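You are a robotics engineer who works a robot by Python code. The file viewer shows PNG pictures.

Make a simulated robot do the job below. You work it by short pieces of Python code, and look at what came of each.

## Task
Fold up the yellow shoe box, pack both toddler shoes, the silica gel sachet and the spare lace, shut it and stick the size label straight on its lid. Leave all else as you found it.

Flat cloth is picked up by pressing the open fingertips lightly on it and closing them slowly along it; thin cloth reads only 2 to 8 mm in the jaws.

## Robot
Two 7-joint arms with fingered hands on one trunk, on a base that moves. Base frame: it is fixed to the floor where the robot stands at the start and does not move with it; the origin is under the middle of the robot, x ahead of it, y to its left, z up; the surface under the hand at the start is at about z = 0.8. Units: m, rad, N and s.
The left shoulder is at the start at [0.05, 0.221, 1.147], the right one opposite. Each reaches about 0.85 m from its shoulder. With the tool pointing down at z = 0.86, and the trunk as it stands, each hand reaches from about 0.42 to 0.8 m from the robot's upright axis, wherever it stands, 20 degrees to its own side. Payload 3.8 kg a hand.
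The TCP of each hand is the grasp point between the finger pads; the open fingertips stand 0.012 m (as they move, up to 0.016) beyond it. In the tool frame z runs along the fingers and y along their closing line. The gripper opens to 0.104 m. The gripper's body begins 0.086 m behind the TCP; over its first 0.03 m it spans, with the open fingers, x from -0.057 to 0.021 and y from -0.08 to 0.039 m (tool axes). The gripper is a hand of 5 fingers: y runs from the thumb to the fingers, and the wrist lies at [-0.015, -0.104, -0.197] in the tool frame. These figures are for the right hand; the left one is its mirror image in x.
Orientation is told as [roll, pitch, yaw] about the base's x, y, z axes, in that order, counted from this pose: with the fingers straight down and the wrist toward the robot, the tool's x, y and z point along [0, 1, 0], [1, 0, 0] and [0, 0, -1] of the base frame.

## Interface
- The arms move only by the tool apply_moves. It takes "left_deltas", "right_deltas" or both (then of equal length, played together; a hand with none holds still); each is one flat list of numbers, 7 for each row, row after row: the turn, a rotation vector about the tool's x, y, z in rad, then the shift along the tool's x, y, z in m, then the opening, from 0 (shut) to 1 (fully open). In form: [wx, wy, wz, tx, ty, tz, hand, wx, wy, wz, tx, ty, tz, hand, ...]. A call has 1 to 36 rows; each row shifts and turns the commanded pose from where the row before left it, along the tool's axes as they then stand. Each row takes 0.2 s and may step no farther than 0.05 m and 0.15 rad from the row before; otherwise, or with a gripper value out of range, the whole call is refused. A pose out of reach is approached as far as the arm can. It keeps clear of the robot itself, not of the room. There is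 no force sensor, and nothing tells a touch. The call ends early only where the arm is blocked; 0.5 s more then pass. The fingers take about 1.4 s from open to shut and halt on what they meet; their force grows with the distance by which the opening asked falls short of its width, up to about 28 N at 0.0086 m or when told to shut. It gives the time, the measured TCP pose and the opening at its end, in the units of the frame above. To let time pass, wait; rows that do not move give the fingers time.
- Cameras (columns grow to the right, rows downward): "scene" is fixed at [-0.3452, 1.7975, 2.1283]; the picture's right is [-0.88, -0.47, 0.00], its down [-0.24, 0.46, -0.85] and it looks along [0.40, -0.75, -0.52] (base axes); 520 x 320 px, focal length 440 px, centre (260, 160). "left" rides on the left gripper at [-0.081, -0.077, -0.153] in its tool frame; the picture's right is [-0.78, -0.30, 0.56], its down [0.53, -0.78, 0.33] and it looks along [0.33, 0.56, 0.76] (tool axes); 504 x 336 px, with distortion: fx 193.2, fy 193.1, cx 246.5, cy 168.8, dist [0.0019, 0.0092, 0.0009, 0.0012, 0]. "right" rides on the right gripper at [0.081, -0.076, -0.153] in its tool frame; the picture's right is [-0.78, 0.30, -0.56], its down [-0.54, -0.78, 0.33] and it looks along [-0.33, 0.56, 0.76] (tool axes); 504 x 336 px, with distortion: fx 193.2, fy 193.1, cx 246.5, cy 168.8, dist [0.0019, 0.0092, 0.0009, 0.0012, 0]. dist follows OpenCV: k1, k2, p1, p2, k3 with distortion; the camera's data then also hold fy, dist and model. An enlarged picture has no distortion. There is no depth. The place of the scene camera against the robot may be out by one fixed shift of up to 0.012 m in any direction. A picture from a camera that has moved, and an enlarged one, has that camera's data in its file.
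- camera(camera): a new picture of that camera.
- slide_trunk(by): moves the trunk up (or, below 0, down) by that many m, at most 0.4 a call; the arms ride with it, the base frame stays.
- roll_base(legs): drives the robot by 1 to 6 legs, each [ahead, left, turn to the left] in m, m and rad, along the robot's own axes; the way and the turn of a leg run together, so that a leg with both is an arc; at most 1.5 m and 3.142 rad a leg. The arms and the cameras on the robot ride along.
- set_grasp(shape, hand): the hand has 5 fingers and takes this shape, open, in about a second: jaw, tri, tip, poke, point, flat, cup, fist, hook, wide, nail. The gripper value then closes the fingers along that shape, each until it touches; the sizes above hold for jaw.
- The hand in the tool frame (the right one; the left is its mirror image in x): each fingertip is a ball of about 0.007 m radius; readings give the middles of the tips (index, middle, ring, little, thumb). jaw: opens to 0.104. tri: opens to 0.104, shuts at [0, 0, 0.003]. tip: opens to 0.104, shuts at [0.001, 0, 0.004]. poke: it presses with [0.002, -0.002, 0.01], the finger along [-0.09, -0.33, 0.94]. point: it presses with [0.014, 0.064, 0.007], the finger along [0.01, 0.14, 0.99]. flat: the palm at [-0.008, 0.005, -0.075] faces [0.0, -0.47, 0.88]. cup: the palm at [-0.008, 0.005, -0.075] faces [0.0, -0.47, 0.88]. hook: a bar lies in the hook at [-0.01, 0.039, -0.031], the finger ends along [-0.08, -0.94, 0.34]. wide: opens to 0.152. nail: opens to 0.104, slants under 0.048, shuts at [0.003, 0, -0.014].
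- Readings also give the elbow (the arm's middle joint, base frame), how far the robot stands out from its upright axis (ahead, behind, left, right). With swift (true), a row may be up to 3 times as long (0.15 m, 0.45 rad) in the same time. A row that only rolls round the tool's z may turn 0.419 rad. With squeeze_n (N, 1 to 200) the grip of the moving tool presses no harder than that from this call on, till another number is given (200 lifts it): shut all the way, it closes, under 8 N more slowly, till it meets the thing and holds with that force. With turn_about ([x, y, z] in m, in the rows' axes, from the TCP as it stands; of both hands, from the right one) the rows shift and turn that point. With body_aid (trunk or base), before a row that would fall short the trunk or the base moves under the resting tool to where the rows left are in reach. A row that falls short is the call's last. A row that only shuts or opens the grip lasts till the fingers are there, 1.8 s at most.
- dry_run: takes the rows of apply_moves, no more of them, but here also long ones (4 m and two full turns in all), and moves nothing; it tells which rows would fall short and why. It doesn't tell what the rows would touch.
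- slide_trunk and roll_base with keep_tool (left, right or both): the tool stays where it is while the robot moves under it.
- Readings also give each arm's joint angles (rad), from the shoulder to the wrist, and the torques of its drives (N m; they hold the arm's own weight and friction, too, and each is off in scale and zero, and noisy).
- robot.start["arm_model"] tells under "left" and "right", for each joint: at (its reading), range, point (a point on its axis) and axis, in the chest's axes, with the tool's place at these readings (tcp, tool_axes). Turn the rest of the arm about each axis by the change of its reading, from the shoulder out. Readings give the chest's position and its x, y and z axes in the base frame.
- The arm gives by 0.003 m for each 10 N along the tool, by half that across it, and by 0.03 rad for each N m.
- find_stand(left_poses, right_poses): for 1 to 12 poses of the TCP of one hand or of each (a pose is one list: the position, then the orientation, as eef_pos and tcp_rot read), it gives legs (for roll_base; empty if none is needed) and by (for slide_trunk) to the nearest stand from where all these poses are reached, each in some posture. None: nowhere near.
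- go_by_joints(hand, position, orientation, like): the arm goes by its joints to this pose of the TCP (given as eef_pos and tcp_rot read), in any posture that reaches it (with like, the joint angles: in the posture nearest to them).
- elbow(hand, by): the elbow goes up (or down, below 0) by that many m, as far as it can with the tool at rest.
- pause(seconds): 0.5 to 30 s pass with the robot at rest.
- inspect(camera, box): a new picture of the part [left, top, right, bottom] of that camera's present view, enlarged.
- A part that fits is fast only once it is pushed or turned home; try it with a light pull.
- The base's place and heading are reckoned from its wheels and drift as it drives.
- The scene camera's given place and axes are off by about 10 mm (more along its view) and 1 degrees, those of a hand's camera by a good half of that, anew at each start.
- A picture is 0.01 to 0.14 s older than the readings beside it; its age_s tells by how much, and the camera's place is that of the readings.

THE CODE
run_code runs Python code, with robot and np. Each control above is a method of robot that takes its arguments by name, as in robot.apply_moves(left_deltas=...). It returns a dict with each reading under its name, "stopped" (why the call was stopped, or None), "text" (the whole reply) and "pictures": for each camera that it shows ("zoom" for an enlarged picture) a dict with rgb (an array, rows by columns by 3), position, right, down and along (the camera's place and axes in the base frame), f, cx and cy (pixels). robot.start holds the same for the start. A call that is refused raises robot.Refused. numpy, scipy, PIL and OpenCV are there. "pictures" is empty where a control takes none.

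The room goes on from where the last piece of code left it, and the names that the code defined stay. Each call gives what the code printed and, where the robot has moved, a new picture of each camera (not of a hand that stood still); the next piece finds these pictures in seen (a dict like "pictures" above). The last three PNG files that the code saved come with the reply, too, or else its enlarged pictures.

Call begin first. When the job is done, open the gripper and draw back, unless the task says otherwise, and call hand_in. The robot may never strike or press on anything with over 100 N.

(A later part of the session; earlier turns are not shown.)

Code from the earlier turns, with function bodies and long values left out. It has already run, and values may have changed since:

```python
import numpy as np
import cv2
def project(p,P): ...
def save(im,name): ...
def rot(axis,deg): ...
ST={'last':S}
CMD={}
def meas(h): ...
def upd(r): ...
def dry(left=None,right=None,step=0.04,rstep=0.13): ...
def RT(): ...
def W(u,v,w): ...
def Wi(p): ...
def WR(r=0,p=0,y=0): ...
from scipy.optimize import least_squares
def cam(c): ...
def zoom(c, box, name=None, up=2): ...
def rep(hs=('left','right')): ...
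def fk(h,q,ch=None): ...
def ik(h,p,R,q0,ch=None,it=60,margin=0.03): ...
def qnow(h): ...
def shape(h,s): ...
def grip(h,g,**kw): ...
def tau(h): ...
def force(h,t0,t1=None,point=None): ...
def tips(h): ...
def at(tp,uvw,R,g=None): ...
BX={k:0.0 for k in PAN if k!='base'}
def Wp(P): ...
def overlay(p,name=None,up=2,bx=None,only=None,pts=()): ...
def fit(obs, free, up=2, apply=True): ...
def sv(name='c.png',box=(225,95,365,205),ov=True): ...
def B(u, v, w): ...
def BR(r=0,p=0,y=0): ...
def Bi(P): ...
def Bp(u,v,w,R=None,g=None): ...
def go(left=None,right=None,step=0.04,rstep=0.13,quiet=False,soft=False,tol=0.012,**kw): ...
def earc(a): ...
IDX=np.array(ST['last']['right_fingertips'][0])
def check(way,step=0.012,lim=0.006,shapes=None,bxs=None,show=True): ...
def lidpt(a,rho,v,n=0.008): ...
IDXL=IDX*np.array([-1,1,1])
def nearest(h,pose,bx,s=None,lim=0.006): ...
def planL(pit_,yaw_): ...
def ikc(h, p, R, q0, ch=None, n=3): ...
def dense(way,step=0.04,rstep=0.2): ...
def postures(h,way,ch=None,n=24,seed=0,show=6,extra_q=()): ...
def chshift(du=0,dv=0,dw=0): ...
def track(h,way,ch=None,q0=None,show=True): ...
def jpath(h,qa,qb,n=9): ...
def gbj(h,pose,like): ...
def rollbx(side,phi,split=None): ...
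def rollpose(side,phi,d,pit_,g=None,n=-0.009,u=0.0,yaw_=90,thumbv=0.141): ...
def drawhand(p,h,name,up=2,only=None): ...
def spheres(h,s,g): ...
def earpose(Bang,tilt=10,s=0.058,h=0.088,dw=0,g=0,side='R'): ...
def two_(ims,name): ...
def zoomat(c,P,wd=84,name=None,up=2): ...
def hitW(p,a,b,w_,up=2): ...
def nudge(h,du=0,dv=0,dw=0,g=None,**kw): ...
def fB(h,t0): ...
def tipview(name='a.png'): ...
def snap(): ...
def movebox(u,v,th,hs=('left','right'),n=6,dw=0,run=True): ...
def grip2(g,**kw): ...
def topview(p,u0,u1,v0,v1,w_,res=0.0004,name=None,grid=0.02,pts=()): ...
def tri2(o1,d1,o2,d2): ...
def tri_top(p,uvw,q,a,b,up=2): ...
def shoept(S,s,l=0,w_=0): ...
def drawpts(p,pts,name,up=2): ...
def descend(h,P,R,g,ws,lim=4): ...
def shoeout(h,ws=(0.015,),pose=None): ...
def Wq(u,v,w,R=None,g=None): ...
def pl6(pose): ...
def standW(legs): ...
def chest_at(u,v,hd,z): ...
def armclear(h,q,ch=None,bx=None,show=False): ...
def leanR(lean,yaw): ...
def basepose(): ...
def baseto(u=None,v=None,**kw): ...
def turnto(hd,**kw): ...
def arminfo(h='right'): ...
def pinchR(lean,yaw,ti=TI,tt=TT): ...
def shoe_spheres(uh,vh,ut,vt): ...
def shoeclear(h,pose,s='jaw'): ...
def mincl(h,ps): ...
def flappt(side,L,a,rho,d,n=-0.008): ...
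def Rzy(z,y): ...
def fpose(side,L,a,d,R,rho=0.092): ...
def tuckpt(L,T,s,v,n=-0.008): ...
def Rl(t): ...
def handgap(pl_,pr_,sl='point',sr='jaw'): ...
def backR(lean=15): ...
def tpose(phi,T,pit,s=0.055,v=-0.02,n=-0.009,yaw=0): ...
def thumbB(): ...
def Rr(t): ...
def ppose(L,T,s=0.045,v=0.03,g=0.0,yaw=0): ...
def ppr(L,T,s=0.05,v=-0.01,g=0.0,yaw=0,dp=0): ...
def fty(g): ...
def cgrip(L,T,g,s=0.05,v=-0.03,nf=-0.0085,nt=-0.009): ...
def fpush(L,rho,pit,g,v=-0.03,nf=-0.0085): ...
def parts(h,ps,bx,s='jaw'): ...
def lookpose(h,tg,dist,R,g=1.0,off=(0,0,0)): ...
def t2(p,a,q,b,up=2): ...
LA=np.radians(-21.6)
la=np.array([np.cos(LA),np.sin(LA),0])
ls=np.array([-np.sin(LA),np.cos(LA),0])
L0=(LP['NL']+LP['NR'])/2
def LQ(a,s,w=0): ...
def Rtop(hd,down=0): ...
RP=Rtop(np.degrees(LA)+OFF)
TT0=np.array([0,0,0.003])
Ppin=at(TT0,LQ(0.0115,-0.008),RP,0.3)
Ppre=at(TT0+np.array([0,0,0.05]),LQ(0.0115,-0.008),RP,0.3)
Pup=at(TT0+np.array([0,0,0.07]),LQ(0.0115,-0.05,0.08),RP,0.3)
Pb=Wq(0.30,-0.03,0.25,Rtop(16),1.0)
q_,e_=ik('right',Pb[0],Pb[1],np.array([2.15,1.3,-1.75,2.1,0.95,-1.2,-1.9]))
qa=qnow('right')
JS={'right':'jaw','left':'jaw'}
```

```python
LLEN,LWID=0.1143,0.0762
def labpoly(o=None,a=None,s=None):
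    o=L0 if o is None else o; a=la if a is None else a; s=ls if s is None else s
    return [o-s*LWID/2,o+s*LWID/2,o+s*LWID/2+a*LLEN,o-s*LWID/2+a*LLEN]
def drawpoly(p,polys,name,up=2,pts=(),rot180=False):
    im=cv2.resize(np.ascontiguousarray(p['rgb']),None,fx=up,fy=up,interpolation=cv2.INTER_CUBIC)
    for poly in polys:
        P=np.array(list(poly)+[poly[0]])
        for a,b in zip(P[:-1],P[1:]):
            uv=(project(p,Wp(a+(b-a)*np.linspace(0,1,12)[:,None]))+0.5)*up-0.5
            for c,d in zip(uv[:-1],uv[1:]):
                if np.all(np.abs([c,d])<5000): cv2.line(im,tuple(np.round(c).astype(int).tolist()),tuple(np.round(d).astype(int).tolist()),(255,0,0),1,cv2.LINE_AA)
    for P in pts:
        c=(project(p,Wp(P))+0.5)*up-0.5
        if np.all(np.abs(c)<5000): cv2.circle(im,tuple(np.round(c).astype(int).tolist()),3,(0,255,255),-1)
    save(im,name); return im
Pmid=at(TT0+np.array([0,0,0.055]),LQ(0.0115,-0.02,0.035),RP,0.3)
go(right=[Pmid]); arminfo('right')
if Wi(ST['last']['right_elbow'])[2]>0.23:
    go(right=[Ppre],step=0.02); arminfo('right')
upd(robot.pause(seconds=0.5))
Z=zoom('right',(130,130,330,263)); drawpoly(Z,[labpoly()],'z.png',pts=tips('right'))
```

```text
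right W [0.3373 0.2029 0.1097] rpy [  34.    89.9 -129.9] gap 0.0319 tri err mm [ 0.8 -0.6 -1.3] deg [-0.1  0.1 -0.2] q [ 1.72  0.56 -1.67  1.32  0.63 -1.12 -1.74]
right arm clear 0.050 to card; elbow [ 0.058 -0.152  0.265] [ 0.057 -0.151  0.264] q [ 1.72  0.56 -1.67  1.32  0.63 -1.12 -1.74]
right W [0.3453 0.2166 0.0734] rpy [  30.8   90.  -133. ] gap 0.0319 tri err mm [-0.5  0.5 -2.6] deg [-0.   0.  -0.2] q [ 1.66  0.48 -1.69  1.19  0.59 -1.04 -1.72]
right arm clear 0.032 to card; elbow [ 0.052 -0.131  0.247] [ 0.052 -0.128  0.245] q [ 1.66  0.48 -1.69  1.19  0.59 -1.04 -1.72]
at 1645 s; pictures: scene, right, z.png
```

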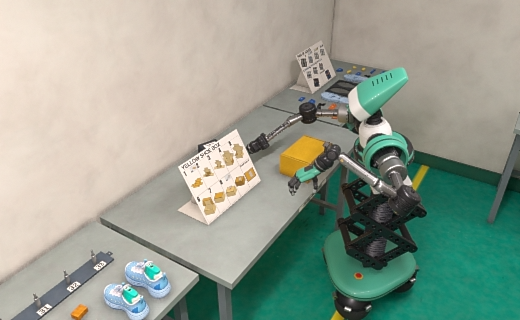

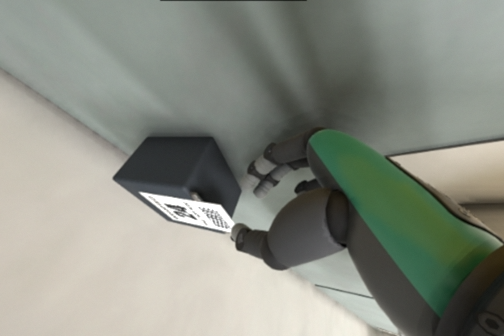

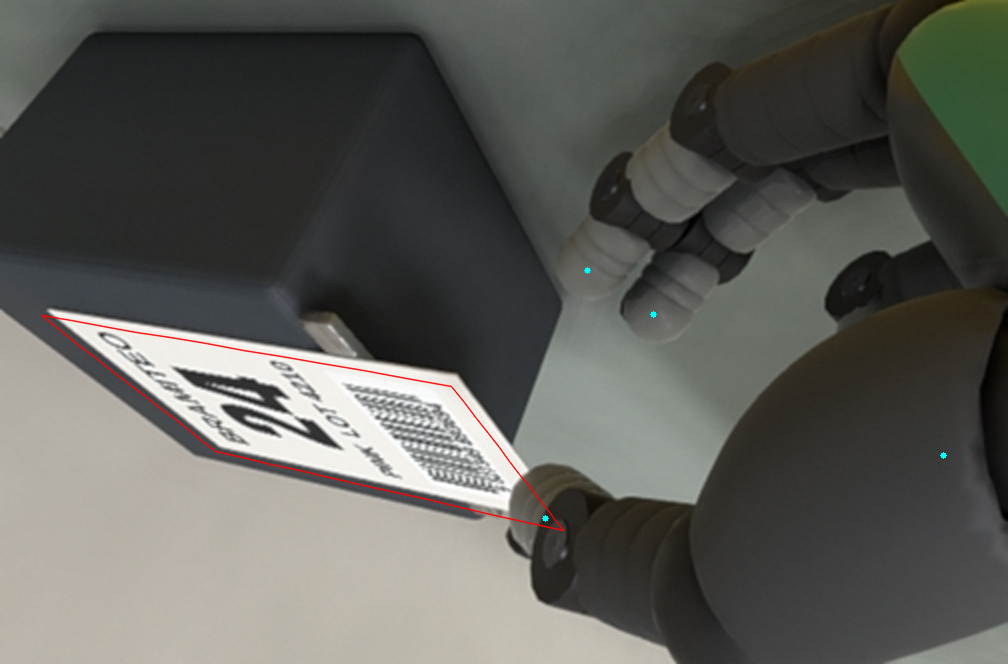

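```python
def fitlab(obs,x0=None,free=(0,1,2,3),show=True):
    # obs: (pic, a, s, px, py) ; x=[u,v,w,yaw,pitch,roll]
    x0=np.array([*L0,np.degrees(LA),0,0]) if x0 is None else np.array(x0,float)
    sc=np.array([1e-3,1e-3,1e-3,1,1,1])
    def pose(x):
        R=rot([0,0,1],x[3])@rot([0,1,0],x[4])@rot([1,0,0],x[5]); return x[:3],R
    def f(z):
        x=x0.copy(); x[list(free)]=z*sc[list(free)]; o,R=pose(x); out=[]
        for p,a,s,px,py in obs:
            P=Wp(o+R[:,0]*a+R[:,1]*s); d=np.linalg.norm(P-p['position'])
            out+=list((project(p,P)-(np.array([px,py])+0.5)/2+0.5)/p['f']*d*1000)
        return out
    r=least_squares(f,x0[list(free)]/sc[list(free)]); x=x0.copy(); x[list(free)]=r.x*sc[list(free)]
    if show: print(x.round(4),'res',np.round(r.fun,1))
    return x
ob=[(Z,LLEN,-LWID/2,49,310),(Z,0,-LWID/2,458,375),(Z,LLEN,LWID/2,215,449)]
x=fitlab(ob)
x=fitlab(ob,free=(2,))
print(L0)
print([np.round([(t-L0)@la,(t-L0)@ls,t[2]],4) for t in tips('right')])
```

```text
[  0.3892   0.2435   0.0743 -21.8721   0.       0.    ] res [-0.7 -0.  -0.2  1.   1.  -1. ]
[  0.3888   0.2427   0.0744 -21.6      0.       0.    ] res [-1.2 -0.2 -0.7  0.7  0.9 -1. ]
[0.38883108 0.24269424 0.076     ]
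[array([-0.0219, -0.044 ,  0.0501]), array([-0.0326, -0.0303,  0.0501]), array([-0.0901, -0.0546,  0.081 ]), array([-0.1022, -0.0502,  0.0816]), array([-0.0275, -0.038 ,  0.0969])]
at 1645 s; pictures: none, as the robot has not moved
```

```python
L0=np.array([0.3890,0.2430,0.0744])
def pinchpose(a,s,dw=0.002,g=0.3,back=0): return at(TT0+np.array([0,0,back]),LQ(a,s,dw),RP,g)
go(right=[pinchpose(0.0105,-0.008,back=0.006)],step=0.012); arminfo('right')
upd(robot.pause(seconds=0.5))
print([np.round([(t-L0)@la,(t-L0)@ls,t[2]],4) for t in tips('right')[[0,1,4]]])
Z=zoom('right',(140,130,340,263)); drawpoly(Z,[labpoly()],'z.png',pts=tips('right')[[0,1,4]])
```

```text
right W [0.3885 0.2285 0.0741] rpy [  28.6   89.9 -135.1] gap 0.0319 tri err mm [ 1.3 -0.7 -2.3] deg [-0.1  0.1 -0.1] q [ 1.65  0.36 -1.66  0.9   0.66 -0.92 -1.86]
right arm clear 0.027 to card; elbow [ 0.041 -0.097  0.243] [ 0.042 -0.098  0.241] q [ 1.65  0.36 -1.66  0.9   0.66 -0.92 -1.86]
[array([ 0.0138, -0.0178,  0.0504]), array([ 0.0031, -0.004 ,  0.0504]), array([ 0.0082, -0.0118,  0.0972])]
at 1647 s; pictures: scene, right, z.png
```

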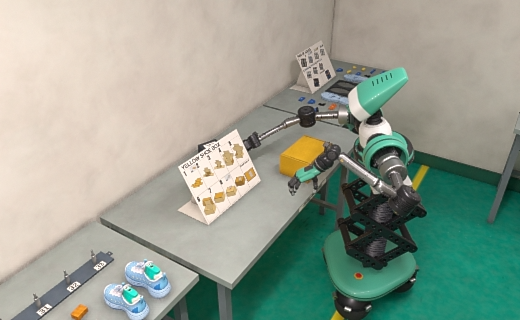

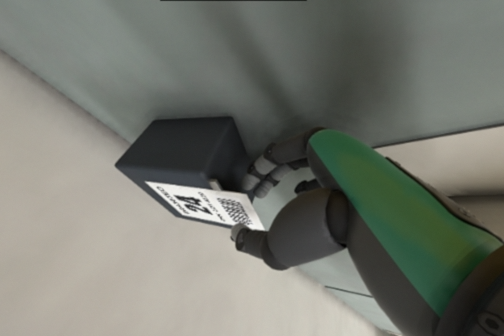

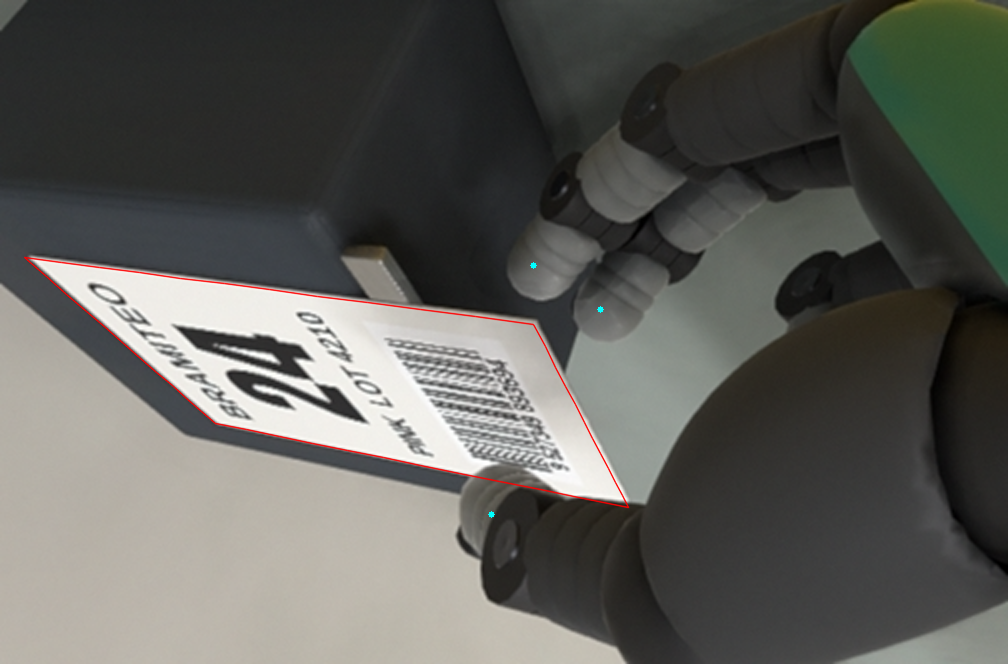

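```python
go(right=[(CMD['right'][0]+RT()@(0.0022*la+0.002*ls+np.array([0,0,0.0005])),None,0.3)],step=0.012)
grip('right',0.1)
print([np.round([(t-L0)@la,(t-L0)@ls,t[2]],4) for t in tips('right')[[0,1,4]]])
Z=zoom('right',(140,130,340,263)); drawpoly(Z,[labpoly()],'z0.png',pts=tips('right')[[0,1,4]])
t0=tau('right')
grip('right',0.0,squeeze_n=7); upd(robot.pause(seconds=1.0)); rep(['right'])
print([np.round([(t-L0)@la,(t-L0)@ls,t[2]],4) for t in tips('right')[[0,1,4]]], force('right',t0).round(1))
Z=zoom('right',(140,130,340,263)); drawpoly(Z,[labpoly()],'z.png',pts=tips('right')[[0,1,4]])
```

```text
right W [0.3911 0.2284 0.0738] rpy [  16.    90.  -147.7] gap 0.0319 tri err mm [ 1.1 -1.8 -3.1] deg [-0.   0.  -0.2] q [ 1.64  0.35 -1.66  0.88  0.66 -0.91 -1.87]
[array([ 0.0141, -0.0173,  0.0638]), array([ 0.0038, -0.004 ,  0.0648]), array([ 0.0092, -0.0124,  0.0827])]
right W [0.3913 0.2288 0.0751] rpy [  44.7   89.9 -119. ] gap 0.0002 tri err mm [ 1.3 -1.4 -1.8] deg [-0.1  0.  -0.1] q [ 1.64  0.35 -1.66  0.87  0.66 -0.9  -1.87]
[array([ 0.0141, -0.0171,  0.0694]), array([ 0.0037, -0.0038,  0.0698]), array([ 0.0097, -0.0101,  0.0812])] [1.9 0.2 2. ]
at 1651 s; pictures: scene, right, z0.png, z.png
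```

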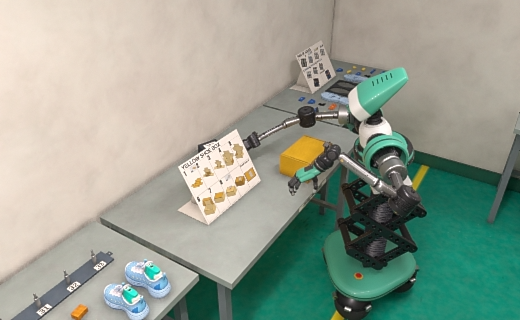

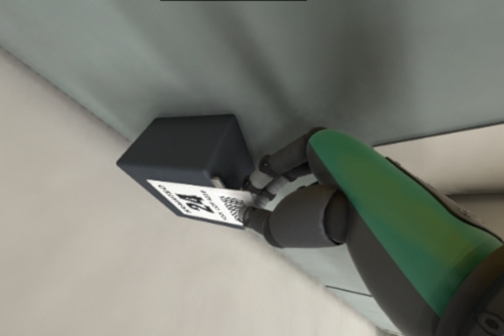

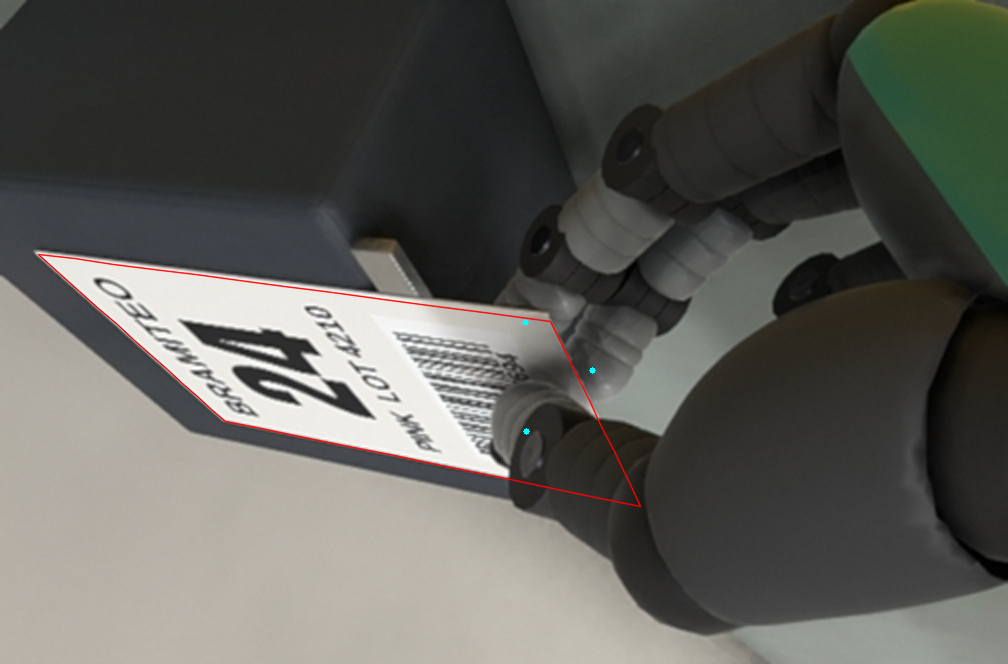

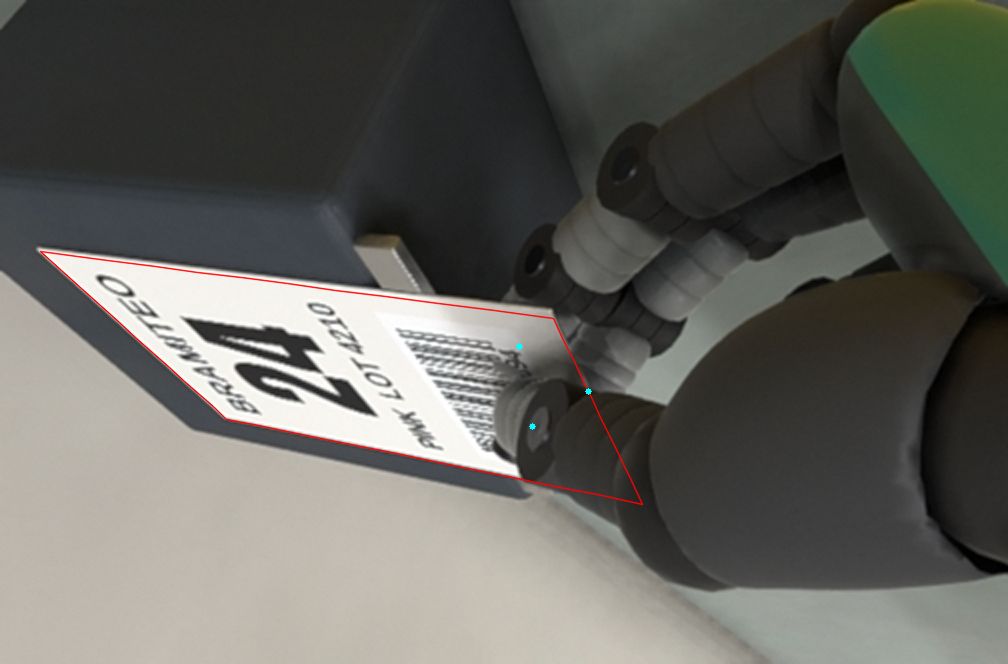

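```python
HL_R=meas('right'); LABH=(HL_R[1].T@(W(*L0)-HL_R[0]), HL_R[1].T@RT()@np.c_[la,ls,[0,0,1]])  # label frame in tool frame
def labnow(h='right'):
    p,R=meas(h); o=Wi(p+R@LABH[0]); M=RT().T@R@LABH[1]; return o,M
t0=tau('right')
go(right=[(CMD['right'][0]+RT()@(-0.002*la+np.array([0,0,0.009])),None,0.0)],step=0.002)
print(force('right',t0).round(1), np.round(ST['last']['right_fingertips'],4)[[0,1,4]].tolist())
o,M=labnow()
Z=zoom('right',(140,130,340,263)); drawpoly(Z,[labpoly(),labpoly(o,M[:,0],M[:,1])],'z.png',pts=tips('right')[[0,1,4]])
```

```text
right W [0.3885 0.2308 0.0814] rpy [  14.6   89.8 -149.1] gap 0.0002 tri err mm [ 0.4 -0.2 -4.5] deg [-0.1  0.1 -0.1] q [ 1.66  0.36 -1.65  0.89  0.67 -0.92 -1.88]
[-0.9  0.2 -3.5] [[0.0091, 0.0063, 0.0034], [-0.0089, 0.0063, 0.0043], [0.0006, -0.0058, 0.0028]]
at 1652 s; pictures: scene, right, z.png
```

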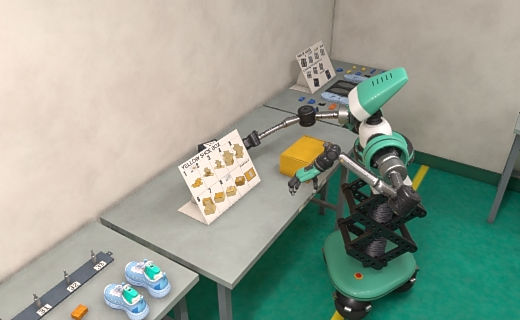

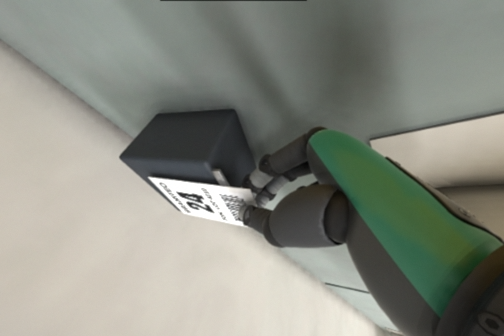

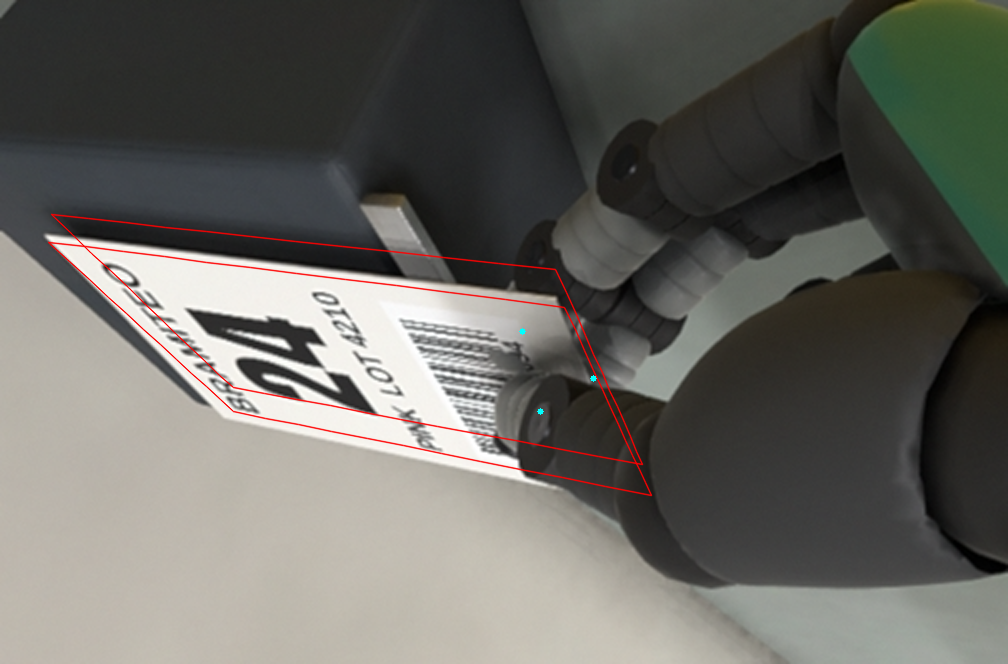

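```python
p_=CMD['right'][0]
way=[(p_+RT()@np.array([-0.005,-0.012,0.03]),None,0.0),(p_+RT()@np.array([-0.04,-0.06,0.08]),None,0.0),(p_+RT()@np.array([-0.08,-0.16,0.13]),None,0.0)]
check(dict(right=way),shapes=JS,lim=0.03)
go(right=way,step=0.015); arminfo('right')
upd(robot.pause(seconds=1))
o,M=labnow()
Z=zoom('right',(130,140,310,260)); drawpoly(Z,[labpoly(o,M[:,0],M[:,1])],'z.png',pts=tips('right')[[0,1,4]])
p=sv('s.png',(185,95,305,175),ov=False)
```

```text
check(20): clear
right W [0.3082 0.0699 0.2131] rpy [  18.3   90.  -145.3] gap 0.0002 tri err mm [ 0.1 -1.1 -2.8] deg [-0.  0. -0.] q [ 1.88  1.04 -1.59  1.87  0.76 -1.28 -1.86]
right arm clear 0.111 to sR; elbow [ 0.046 -0.293  0.302] [ 0.047 -0.295  0.305] q [ 1.88  1.04 -1.59  1.87  0.76 -1.28 -1.86]
at 1657 s; pictures: scene, right, z.png, s.png
```

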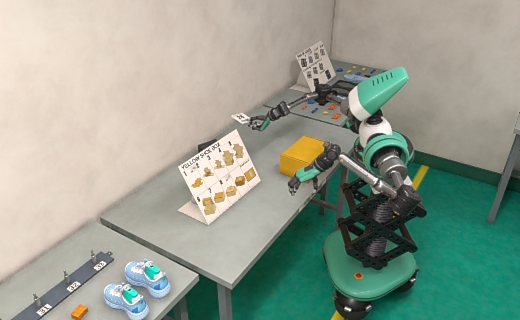

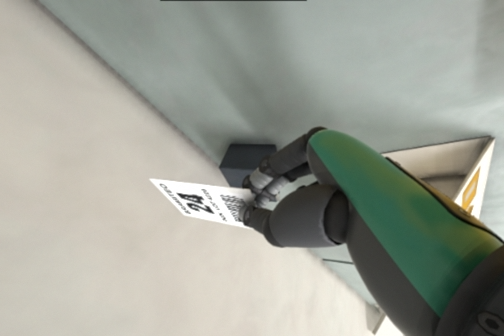

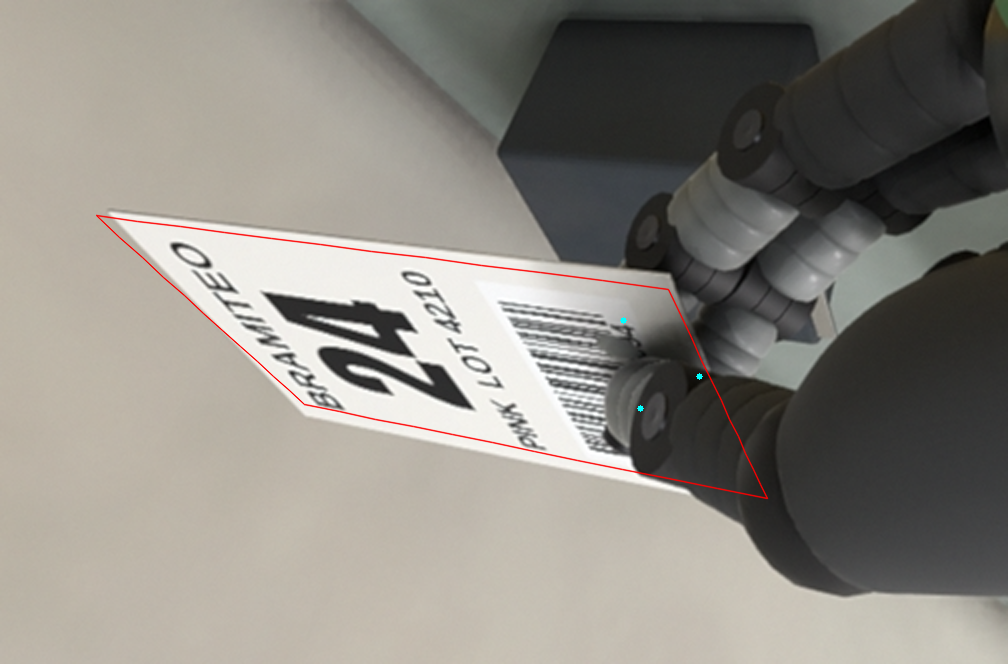

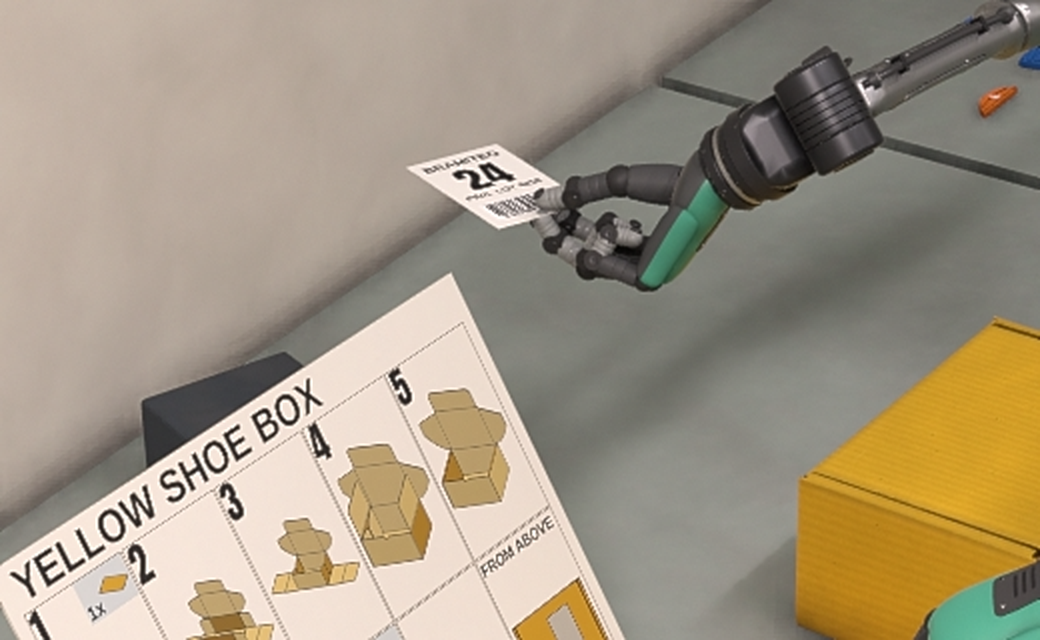

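```python
Zh=Z
def fit_inhand(obs,free=(0,1,2,3,4,5),prior=0.4,apply=True):
    global LABH
    # obs: (pic, toolpose(p,R), a, s, px, py)
    def mk(x):
        return (LABH[0]+LABH[1]@(np.array(x[:3])*1e-3), LABH[1]@rot([0,0,1],x[3])@rot([0,1,0],x[4])@rot([1,0,0],x[5]))
    def f(z):
        x=np.zeros(6); x[list(free)]=z; o,M=mk(x); out=[]
        for p,(tp,tR),a,s,px,py in obs:
            P=tp+tR@(o+M[:,0]*a+M[:,1]*s); d=np.linalg.norm(P-p['position'])
            out+=list((project(p,P)-(np.array([px,py])+0.5)/2+0.5)/p['f']*d*1000)
        return out+list(prior*x[:3])+list(prior*0.2*x[3:])
    r=least_squares(f,np.zeros(len(free))); x=np.zeros(6); x[list(free)]=r.x
    print('d(mm,deg)',x.round(2),'res',np.round(r.fun[:-6],1))
    if apply: LABH=mk(x)
LABH0=LABH
mR=meas('right')
fit_inhand([(Z,mR,LLEN,-LWID/2,108,210),(Z,mR,0,-LWID/2,668,273),(Z,mR,LLEN,LWID/2,307,415)])
o,M=labnow(); print(o,M.round(3))
drawpoly(Z,[labpoly(o,M[:,0],M[:,1])],'z.png')
def labpose(beta,du=0,dv=0,dw=0,yaw=0,g=0.0,roll=0):
    # tool pose that puts the label's far edge centre at the lid target, tilted beta (far end down)
    Mb=rot([0,0,1],BX['th']+yaw)@rot([0,1,0],beta)@rot([1,0,0],roll)
    far=np.array(B(LLEN/2+du,dv,LIDW+dw)); o=far-Mb[:,0]*LLEN
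    R=RT()@Mb@LABH[1].T
    return (W(*o)-R@LABH[0],R,g)
print(Bi(lidpt(90,0.085,0,-0.0015)),Bi(lidpt(90,0.0,0,0)),Bi(lidpt(90,0.1705,0,0)))
LIDW=0.1205
BX['lid']=90;BX['T']=90
for beta in (16,19,22,25):
    P=labpose(beta); print(beta,Wi(P[0]).round(3),'wrist',Wi(P[0]+P[1]@np.array([-0.015,-0.104,-0.197])).round(3),[x for x in nearest('right',P,BX,'jaw',0.02) if x[1]=='lid'])
```

```text
d(mm,deg) [-0.05 -0.25 -0.23  1.11  0.09  3.28] res [ 0.  0. -0.  0. -0. -0.]
[0.30605467 0.08412757 0.21208228] [[ 0.937  0.349 -0.019]
 [-0.349  0.935 -0.055]
 [-0.002  0.058  0.998]]
[ 2.02424119e-03 -2.06671158e-18  1.20737301e-01] [ 8.70079149e-02 -2.17685991e-18  1.18495602e-01] [-8.34855930e-02 -2.47884217e-18  1.19983476e-01]
16 [-0.074  0.006  0.152] wrist [-0.206 -0.09   0.303] [('ring', 'lid', 10), ('idx', 'lid', 1), ('mid', 'lid', 1)]
19 [-0.072  0.006  0.157] wrist [-0.197 -0.09   0.315] [('ring', 'lid', 17), ('idx', 'lid', 8), ('mid', 'lid', 8)]
22 [-0.07   0.006  0.162] wrist [-0.186 -0.091  0.327] [('idx', 'lid', 15), ('mid', 'lid', 16)]
25 [-0.067  0.006  0.167] wrist [-0.175 -0.091  0.337] []
at 1657 s; pictures: z.png
```

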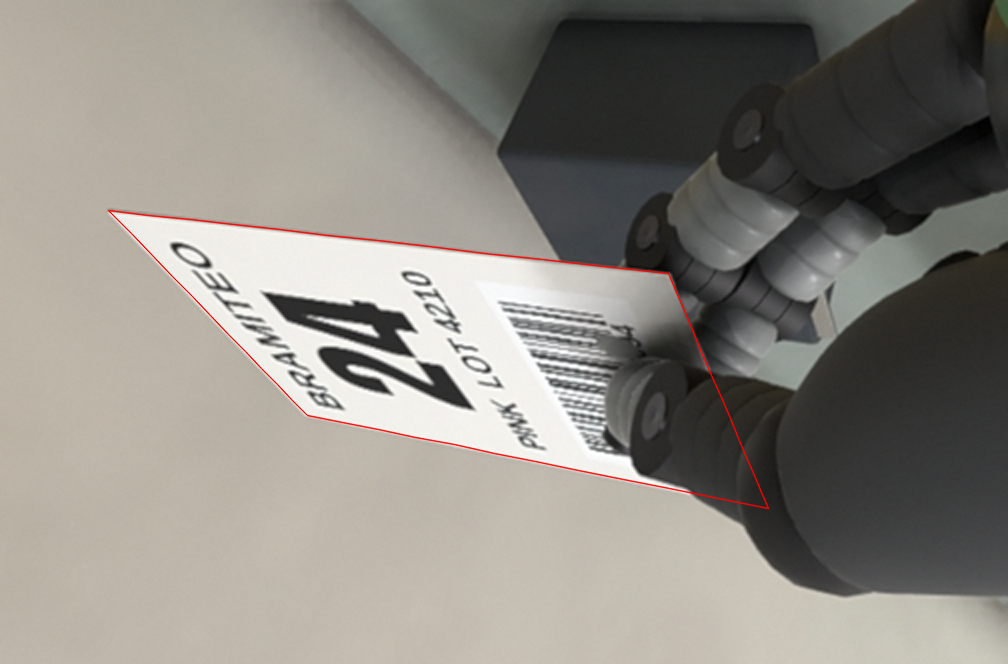

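```python
print(IDX,IDXL)
POKE_L=np.array([-0.002,-0.002,0.010])
def pokeL(u,v,w,yaw=-70,pit=0,g=1.0): return at(POKE_L,B(u,v,w),BR(0,pit,yaw),g)
PR_=labpose(19); PRb=(PR_[0]+RT()@np.array([-0.06,0,0.03]),PR_[1],0.1); PRh=labpose(19,dw=0.05)
for (u,v,hd) in [(-0.60,0.0,-5),(-0.60,-0.06,10),(-0.62,-0.06,0),(-0.58,0.03,-20),(-0.65,-0.10,15)]:
    ch=chest_at(u,v,hd,1.092); print('stand',u,v,hd)
    q,e=ikc('right',PRh[0],PRh[1],np.array([2.0,1.0,-1.6,2.1,0.8,-1.3,-1.9]),ch,10)
    track('right',[PRh,PR_,PRb],ch,q)
    for yaw in (-50,-75):
        PLs=[pokeL(0.05,0,0.2,yaw),pokeL(0.05,0,0.122,yaw),pokeL(-0.05,0,0.122,yaw)]
        q,e=ikc('left',PLs[0][0],PLs[0][1],np.array([-0.3,1.5,1.0,2.0,1.55,-1.4,0.3]),ch,10)
        track('left',PLs,ch,q)
```

```text
[0.0135 0.0629 0.0007] [-0.0135  0.0629  0.0007]
stand -0.6 0.0 -5
err 0.000 margins [1.06 1.03 1.06 0.29 1.44 0.83 0.66] at [0 0 2 4 0 4 0] of 5 end [ 1.86  0.69 -1.44  2.23  1.32 -1.18 -2.17]
err 0.000 margins [0.16 0.04 1.23 0.57 0.94 1.02 2.69] at [2 0 0 5 0 0 5] of 6 end [-0.78  2.36  1.04  1.95  1.72 -0.72  0.31]
err 0.013 margins [0.03 0.03 1.   0.73 0.61 0.84 2.32] at [0 0 0 5 3 0 2] of 6 end [-0.85  2.38  1.08  1.78  2.19 -0.79 -0.49]
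stand -0.6 -0.06 10
err 0.000 margins [1.05 1.2  1.07 0.18 1.53 0.72 0.88] at [0 0 2 4 0 4 0] of 5 end [ 1.87  0.82 -1.42  2.33  1.24 -1.28 -1.94]
err 0.061 margins [0.03 0.03 1.02 0.78 1.01 1.11 2.84] at [0 0 0 5 2 0 2] of 6 end [-1.08  2.54  1.38  1.74  1.76 -0.85  0.03]
err 0.081 margins [0.03 0.03 1.04 0.89 0.66 1.04 2.19] at [0 0 0 5 2 0 2] of 6 end [-1.12  2.54  1.4   1.62  2.12 -0.94 -0.64]
stand -0.62 -0.06 0
err 0.000 margins [1.06 0.93 1.05 0.39 1.5  0.8  0.74] at [0 0 2 4 0 4 0] of 5 end [ 1.87  0.58 -1.46  2.12  1.27 -1.21 -2.08]
err 0.009 margins [0.03 0.03 1.   0.69 0.88 0.92 2.77] at [0 0 0 5 3 0 2] of 6 end [-0.81  2.36  1.05  1.83  1.9  -0.72  0.02]
err 0.030 margins [0.03 0.03 1.03 0.88 0.55 0.84 2.15] at [0 0 0 5 4 0 2] of 6 end [-0.91  2.41  1.11  1.63  2.3  -0.88 -0.71]
stand -0.58 0.03 -20
err 0.000 margins [1.07 0.79 1.06 0.39 1.37 0.9  0.5 ] at [0 0 2 4 0 4 0] of 5 end [ 1.87  0.48 -1.45  2.12  1.39 -1.11 -2.33]
err 0.000 margins [0.51 0.36 1.64 0.29 0.94 1.12 2.45] at [2 0 0 5 0 0 5] of 6 end [-0.43  2.06  0.71  2.22  1.56 -0.76  0.55]
err 0.000 margins [0.38 0.34 1.55 0.44 0.6  1.01 2.44] at [2 0 0 5 0 0 2] of 6 end [-0.52  2.05  0.77  2.08  2.02 -0.75 -0.26]
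stand -0.65 -0.1 15
err 0.000 margins [1.06 1.16 1.07 0.34 1.55 0.74 0.83] at [0 0 2 4 0 4 0] of 5 end [ 1.85  0.79 -1.44  2.17  1.22 -1.27 -1.99]
err 0.109 margins [0.03 0.03 1.07 0.89 0.91 1.23 2.66] at [0 0 0 5 2 5 2] of 6 end [-1.12  2.54  1.38  1.62  1.87 -0.78 -0.21]
err 0.132 margins [0.03 0.03 1.08 0.97 0.59 1.13 2.05] at [0 0 0 5 2 5 2] of 6 end [-1.12  2.54  1.37  1.54  2.22 -0.88 -0.84]
at 1657 s; pictures: none, as the robot has not moved
```

```python
go(right=[(W(0.24,0.04,0.25),None,0.0)],step=0.02); arminfo('right')
baseto(-0.59,0.04); turnto(-20); print(basepose())
rep(['left','right'])
PRh=labpose(19,dw=0.08,du=-0.02)
check(dict(right=[PRh]),shapes=JS,lim=0.03); track('right',[(CMD['right'][0],CMD['right'][1],0),PRh]); dry(right=[PRh])
```

```text
right W [0.2407 0.0386 0.2456] rpy [  14.3   89.9 -149.3] gap 0.0002 tri err mm [ 0.7 -1.4 -4.4] deg [-0.1  0.1 -0.1] q [ 1.94  1.17 -1.52  2.15  0.83 -1.45 -1.82]
right arm clear 0.111 to sR; elbow [ 0.031 -0.328  0.308] [ 0.031 -0.33   0.308] q [ 1.94  1.17 -1.52  2.15  0.83 -1.45 -1.82]
chest W [-0.5718  0.0643  0.2943] pitch 12.3 base W [-0.592  0.045] hd 35.8 [-0.171, 0.286] [0.611, 0.356, 0.579, 0.544]
chest W [-0.5665  0.0335  0.2943] pitch 12.3 base W [-0.594  0.042] hd -19.8 [-0.17, 0.286] [0.611, 0.369, 0.579, 0.545]
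(np.float64(-0.5939289318952774), np.float64(0.04208429827638453), np.float64(-19.79732537987683))
left W [-0.0394  0.2381  0.2409] rpy [ -0.1  -0.  -26.6] gap 0.0709 jaw err mm [0. 0. 0.] deg [0. 0. 0.] q [-0.33  1.51  1.05  2.07  1.55 -1.43  0.35]
right W [-0.1422 -0.4424  0.2481] rpy [ 27.   89.8 167.7] gap 0.0002 tri err mm [0. 0. 0.] deg [0. 0. 0.] q [ 1.94  1.17 -1.52  2.15  0.83 -1.45 -1.82]
check(38): clear
err 0.000 margins [1.05 0.81 1.06 0.26 1.36 0.55 0.46] at [ 0 12  0  4 12  0 12] of 13 end [ 1.86  0.41 -1.33  1.87  1.51 -1.21 -2.54]
every row is in reach
right fingertips at the last pose, as now bent (base frame): [[0.351, -0.091, 1.028], [0.342, -0.077, 1.032], [0.283, -0.099, 1.063], [0.273, -0.091, 1.068], [0.35, -0.084, 1.041]]
at 1664 s; pictures: scene, right, left
```

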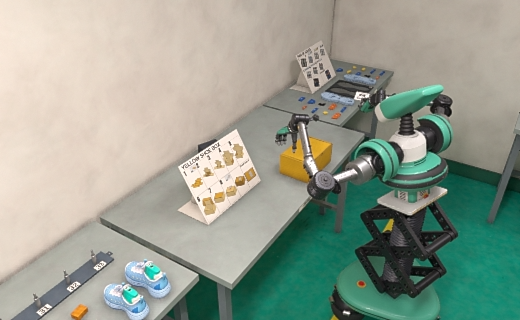

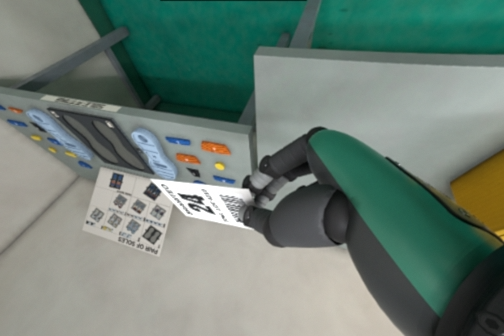

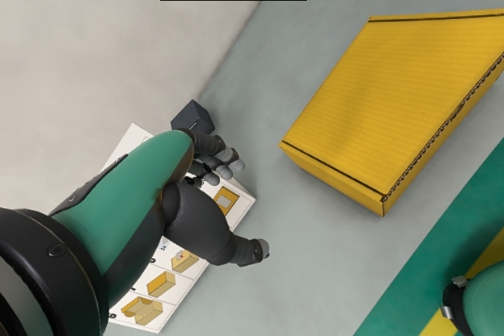

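```python
Pc=Wq(-0.03,0.30,0.22,WR(0,-10,25),0.7)
check(dict(left=Pc),lim=0.03); r=dry(left=Pc)
if 'every row' in r['text']:
    go(left=Pc); upd(robot.pause(seconds=0.5))
    Zc=zoomat('left',(0.145,0.36,0.06),190,'card.png')
```

```text
check(12): clear
every row is in reach
left fingertips at the last pose, as now bent (base frame): [[0.469, 0.21, 1.023], [0.462, 0.227, 1.023], [0.456, 0.243, 1.027], [0.449, 0.255, 1.04], [0.386, 0.186, 1.009]]
left W [-0.0307  0.3     0.2198] rpy [-0.1 -9.9 25.2] gap 0.0709 jaw err mm [-0.7 -0.  -0.2] deg [-0.1  0.1  0.2] q [-0.36  1.48  0.99  2.28  0.96 -1.74  1.23]
at 1667 s; pictures: scene, right, left, card.png
```

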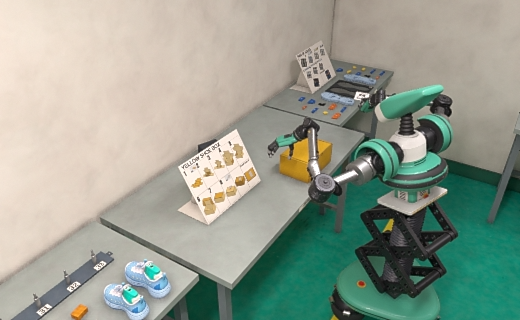

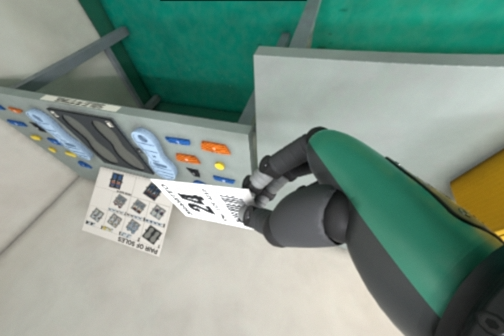

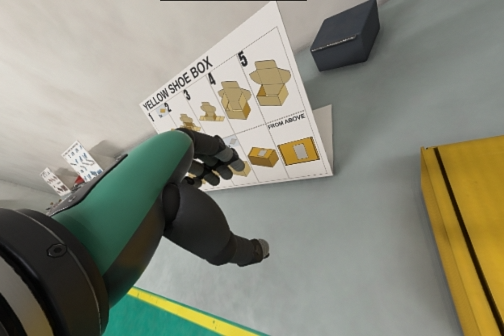

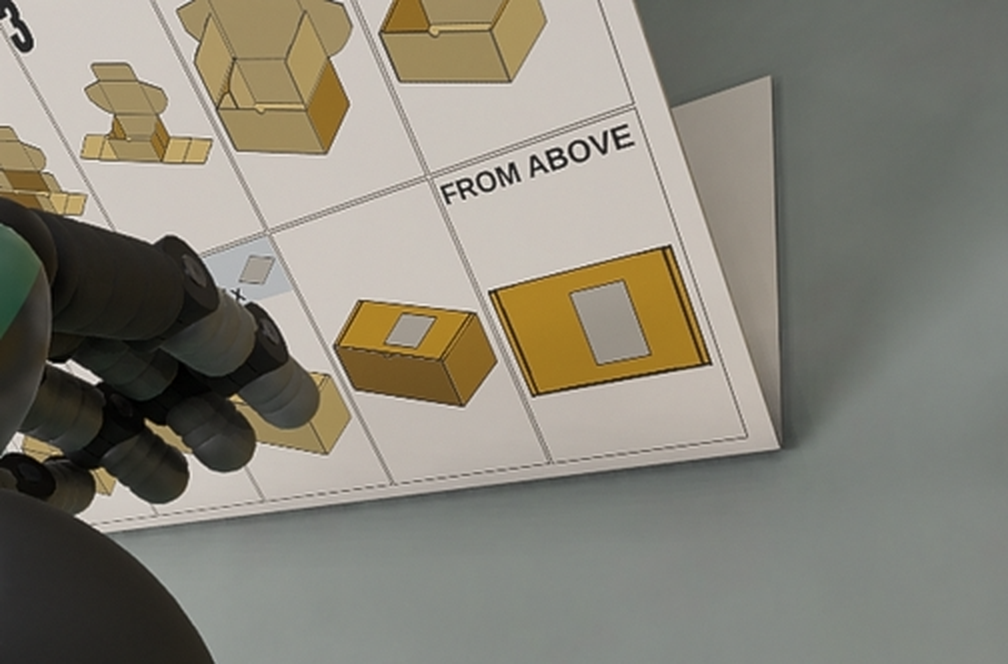

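```python
Hh=cv2.getPerspectiveTransform(np.float32([(489,291),(670,246),(711,364),(533,397)]),np.float32([(-0.1305,0.0885),(0.1305,0.0885),(0.1305,-0.0885),(-0.1305,-0.0885)]))
print(cv2.perspectiveTransform(np.float32([[(570,293),(622,279),(651,354),(601,366)]]),Hh).round(4))
Pv=Bp(0.07,0.085,0.25,BR(0,0,-55),0.7)
way=[Wq(-0.03,0.2,0.25,WR(0,0,-20),0.7),Pv]
check(dict(left=way),lim=0.03); r=dry(left=way)
if 'every row' in r['text']:
    go(left=way); shape('left','poke'); arminfo('left')
    pl=cam('left'); overlay(pl,'l.png',only=['lid','F','sL','sR'])
    print(np.round(ST['last']['left_fingertips'],4))
```

```text
[[[-0.0189  0.0573]
  [ 0.0562  0.0596]
  [ 0.0581 -0.0569]
  [-0.0152 -0.0602]]]
check(22): clear
every row is in reach
left fingertips at the last pose, as now bent (base frame): [[0.503, -0.044, 1.046], [0.518, -0.035, 1.046], [0.534, -0.027, 1.05], [0.546, -0.02, 1.063], [0.466, 0.035, 1.047]]
left W [0.0444 0.0989 0.2513] rpy [ -0.1  -0.1 -56.3] gap 0.0709 jaw err mm [-0.  -1.1  1.3] deg [-0.1  0.   0.3] q [-0.65  2.1   1.1   1.56  2.03 -1.09 -0.2 ]
left arm clear 0.242 to lid; elbow [-0.244  0.409  0.387] [-0.243  0.407  0.388] q [-0.65  2.09  1.1   1.56  2.02 -1.09 -0.19]
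[[-0.0036  0.0036  0.0041]
 [ 0.0086 -0.0028 -0.0414]
 [ 0.0248 -0.0066 -0.0513]
 [ 0.0385 -0.0088 -0.0558]
 [-0.0092 -0.0007 -0.0372]]
at 1671 s; pictures: scene, left, l.png
```

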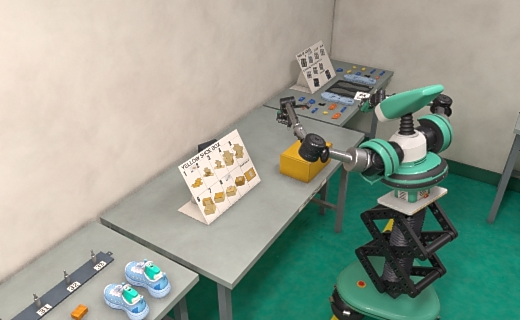

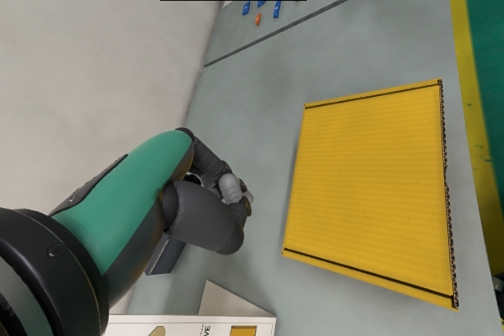

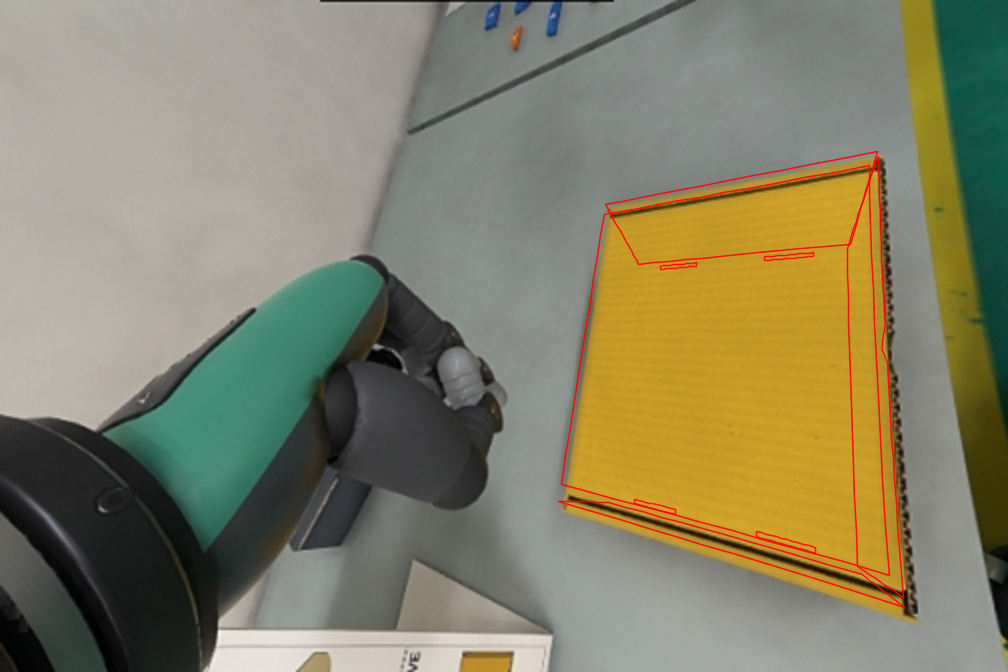

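```python
PL_BOX=pl
fit([(pl,'lid',0.2015,0.117,567,494),(pl,'lid',0.2015,-0.117,611,218),(pl,'lid',0.372,0.117,903,592),(pl,'lid',0.372,-0.117,878,170)],['u','v','th'],apply=False)
Pc2=Wq(0.045,0.40,0.16,WR(0,-5,25),1.0)
way=[Wq(-0.01,0.22,0.25,WR(0,0,-20),1.0),Wq(-0.01,0.36,0.21,WR(0,-5,25),1.0)]
check(dict(left=way),lim=0.03); r=dry(left=way)
if 'every row' in r['text']:
    go(left=way); upd(robot.pause(seconds=0.5))
    Zc=zoomat('left',(0.133,0.34,0.045),100,'card.png')
```

```text
{'u': -0.0323, 'v': 0.0223, 'th': -1.6165} res mm [-1.7 -1.  -3.1  0.3  0.9 -0.2  1.5  0.2]
check(24): clear
every row is in reach
left fingertips at the last pose, as now bent (base frame): [[0.454, 0.258, 1.006], [0.441, 0.266, 1.051], [0.43, 0.279, 1.061], [0.423, 0.291, 1.065], [0.451, 0.249, 1.048]]
left W [-0.0096  0.3599  0.2103] rpy [-0.3 -5.1 25.4] gap 0.0 poke err mm [ 0.4 -0.1  0.3] deg [-0.2 -0.2  0.3] q [-0.4   1.39  1.07  2.11  0.99 -1.68  1.01]
at 1675 s; pictures: scene, left, card.png
```

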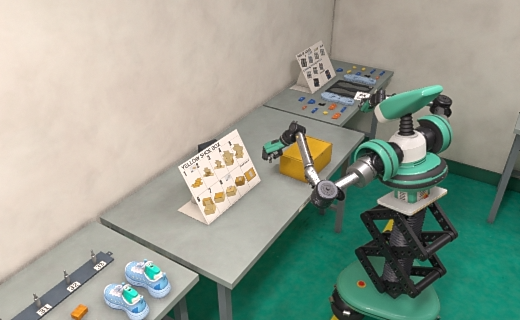

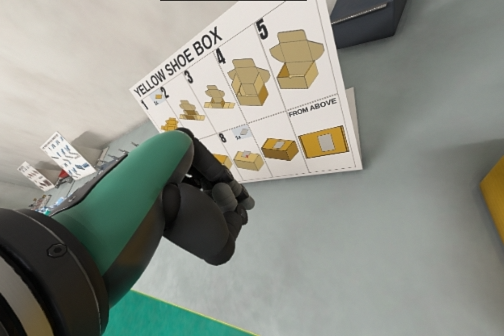

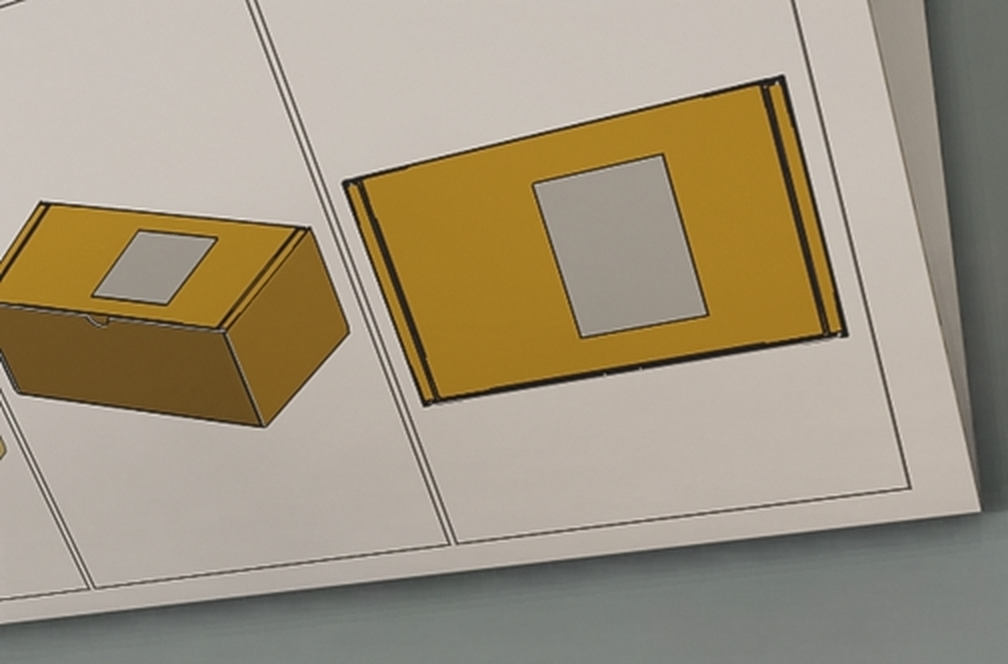

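```python
Hh=cv2.getPerspectiveTransform(np.float32([(344,182),(783,76),(846,336),(425,405)]),np.float32([(-0.1305,0.0885),(0.1305,0.0885),(0.1305,-0.0885),(-0.1305,-0.0885)]))
Q=cv2.perspectiveTransform(np.float32([[(532,184),(663,154),(709,315),(581,338),(605,375),(641,369)]]),Hh)[0]; print(Q.round(4)); print('centre',Q[:4].mean(0).round(4),'notch',Q[4:].mean(0).round(4))
S_=np.array([[3000,0,450],[0,-3000,300],[0,0,1.]])
im=cv2.resize(np.ascontiguousarray(Zc['rgb']),None,fx=2,fy=2,interpolation=cv2.INTER_CUBIC)
save(cv2.warpPerspective(im,S_@Hh,(900,600)),'rect.png')
Z8=zoomat('left',(0.14,0.455,0.055),60,'card8.png')
```

```text
[[-0.0184  0.0573]
 [ 0.0588  0.0575]
 [ 0.0594 -0.0573]
 [-0.0181 -0.0576]
 [-0.0107 -0.0881]
 [ 0.0117 -0.0881]]
centre [ 0.0204 -0.    ] notch [ 0.0005 -0.0881]
at 1675 s; pictures: rect.png, card8.png
```

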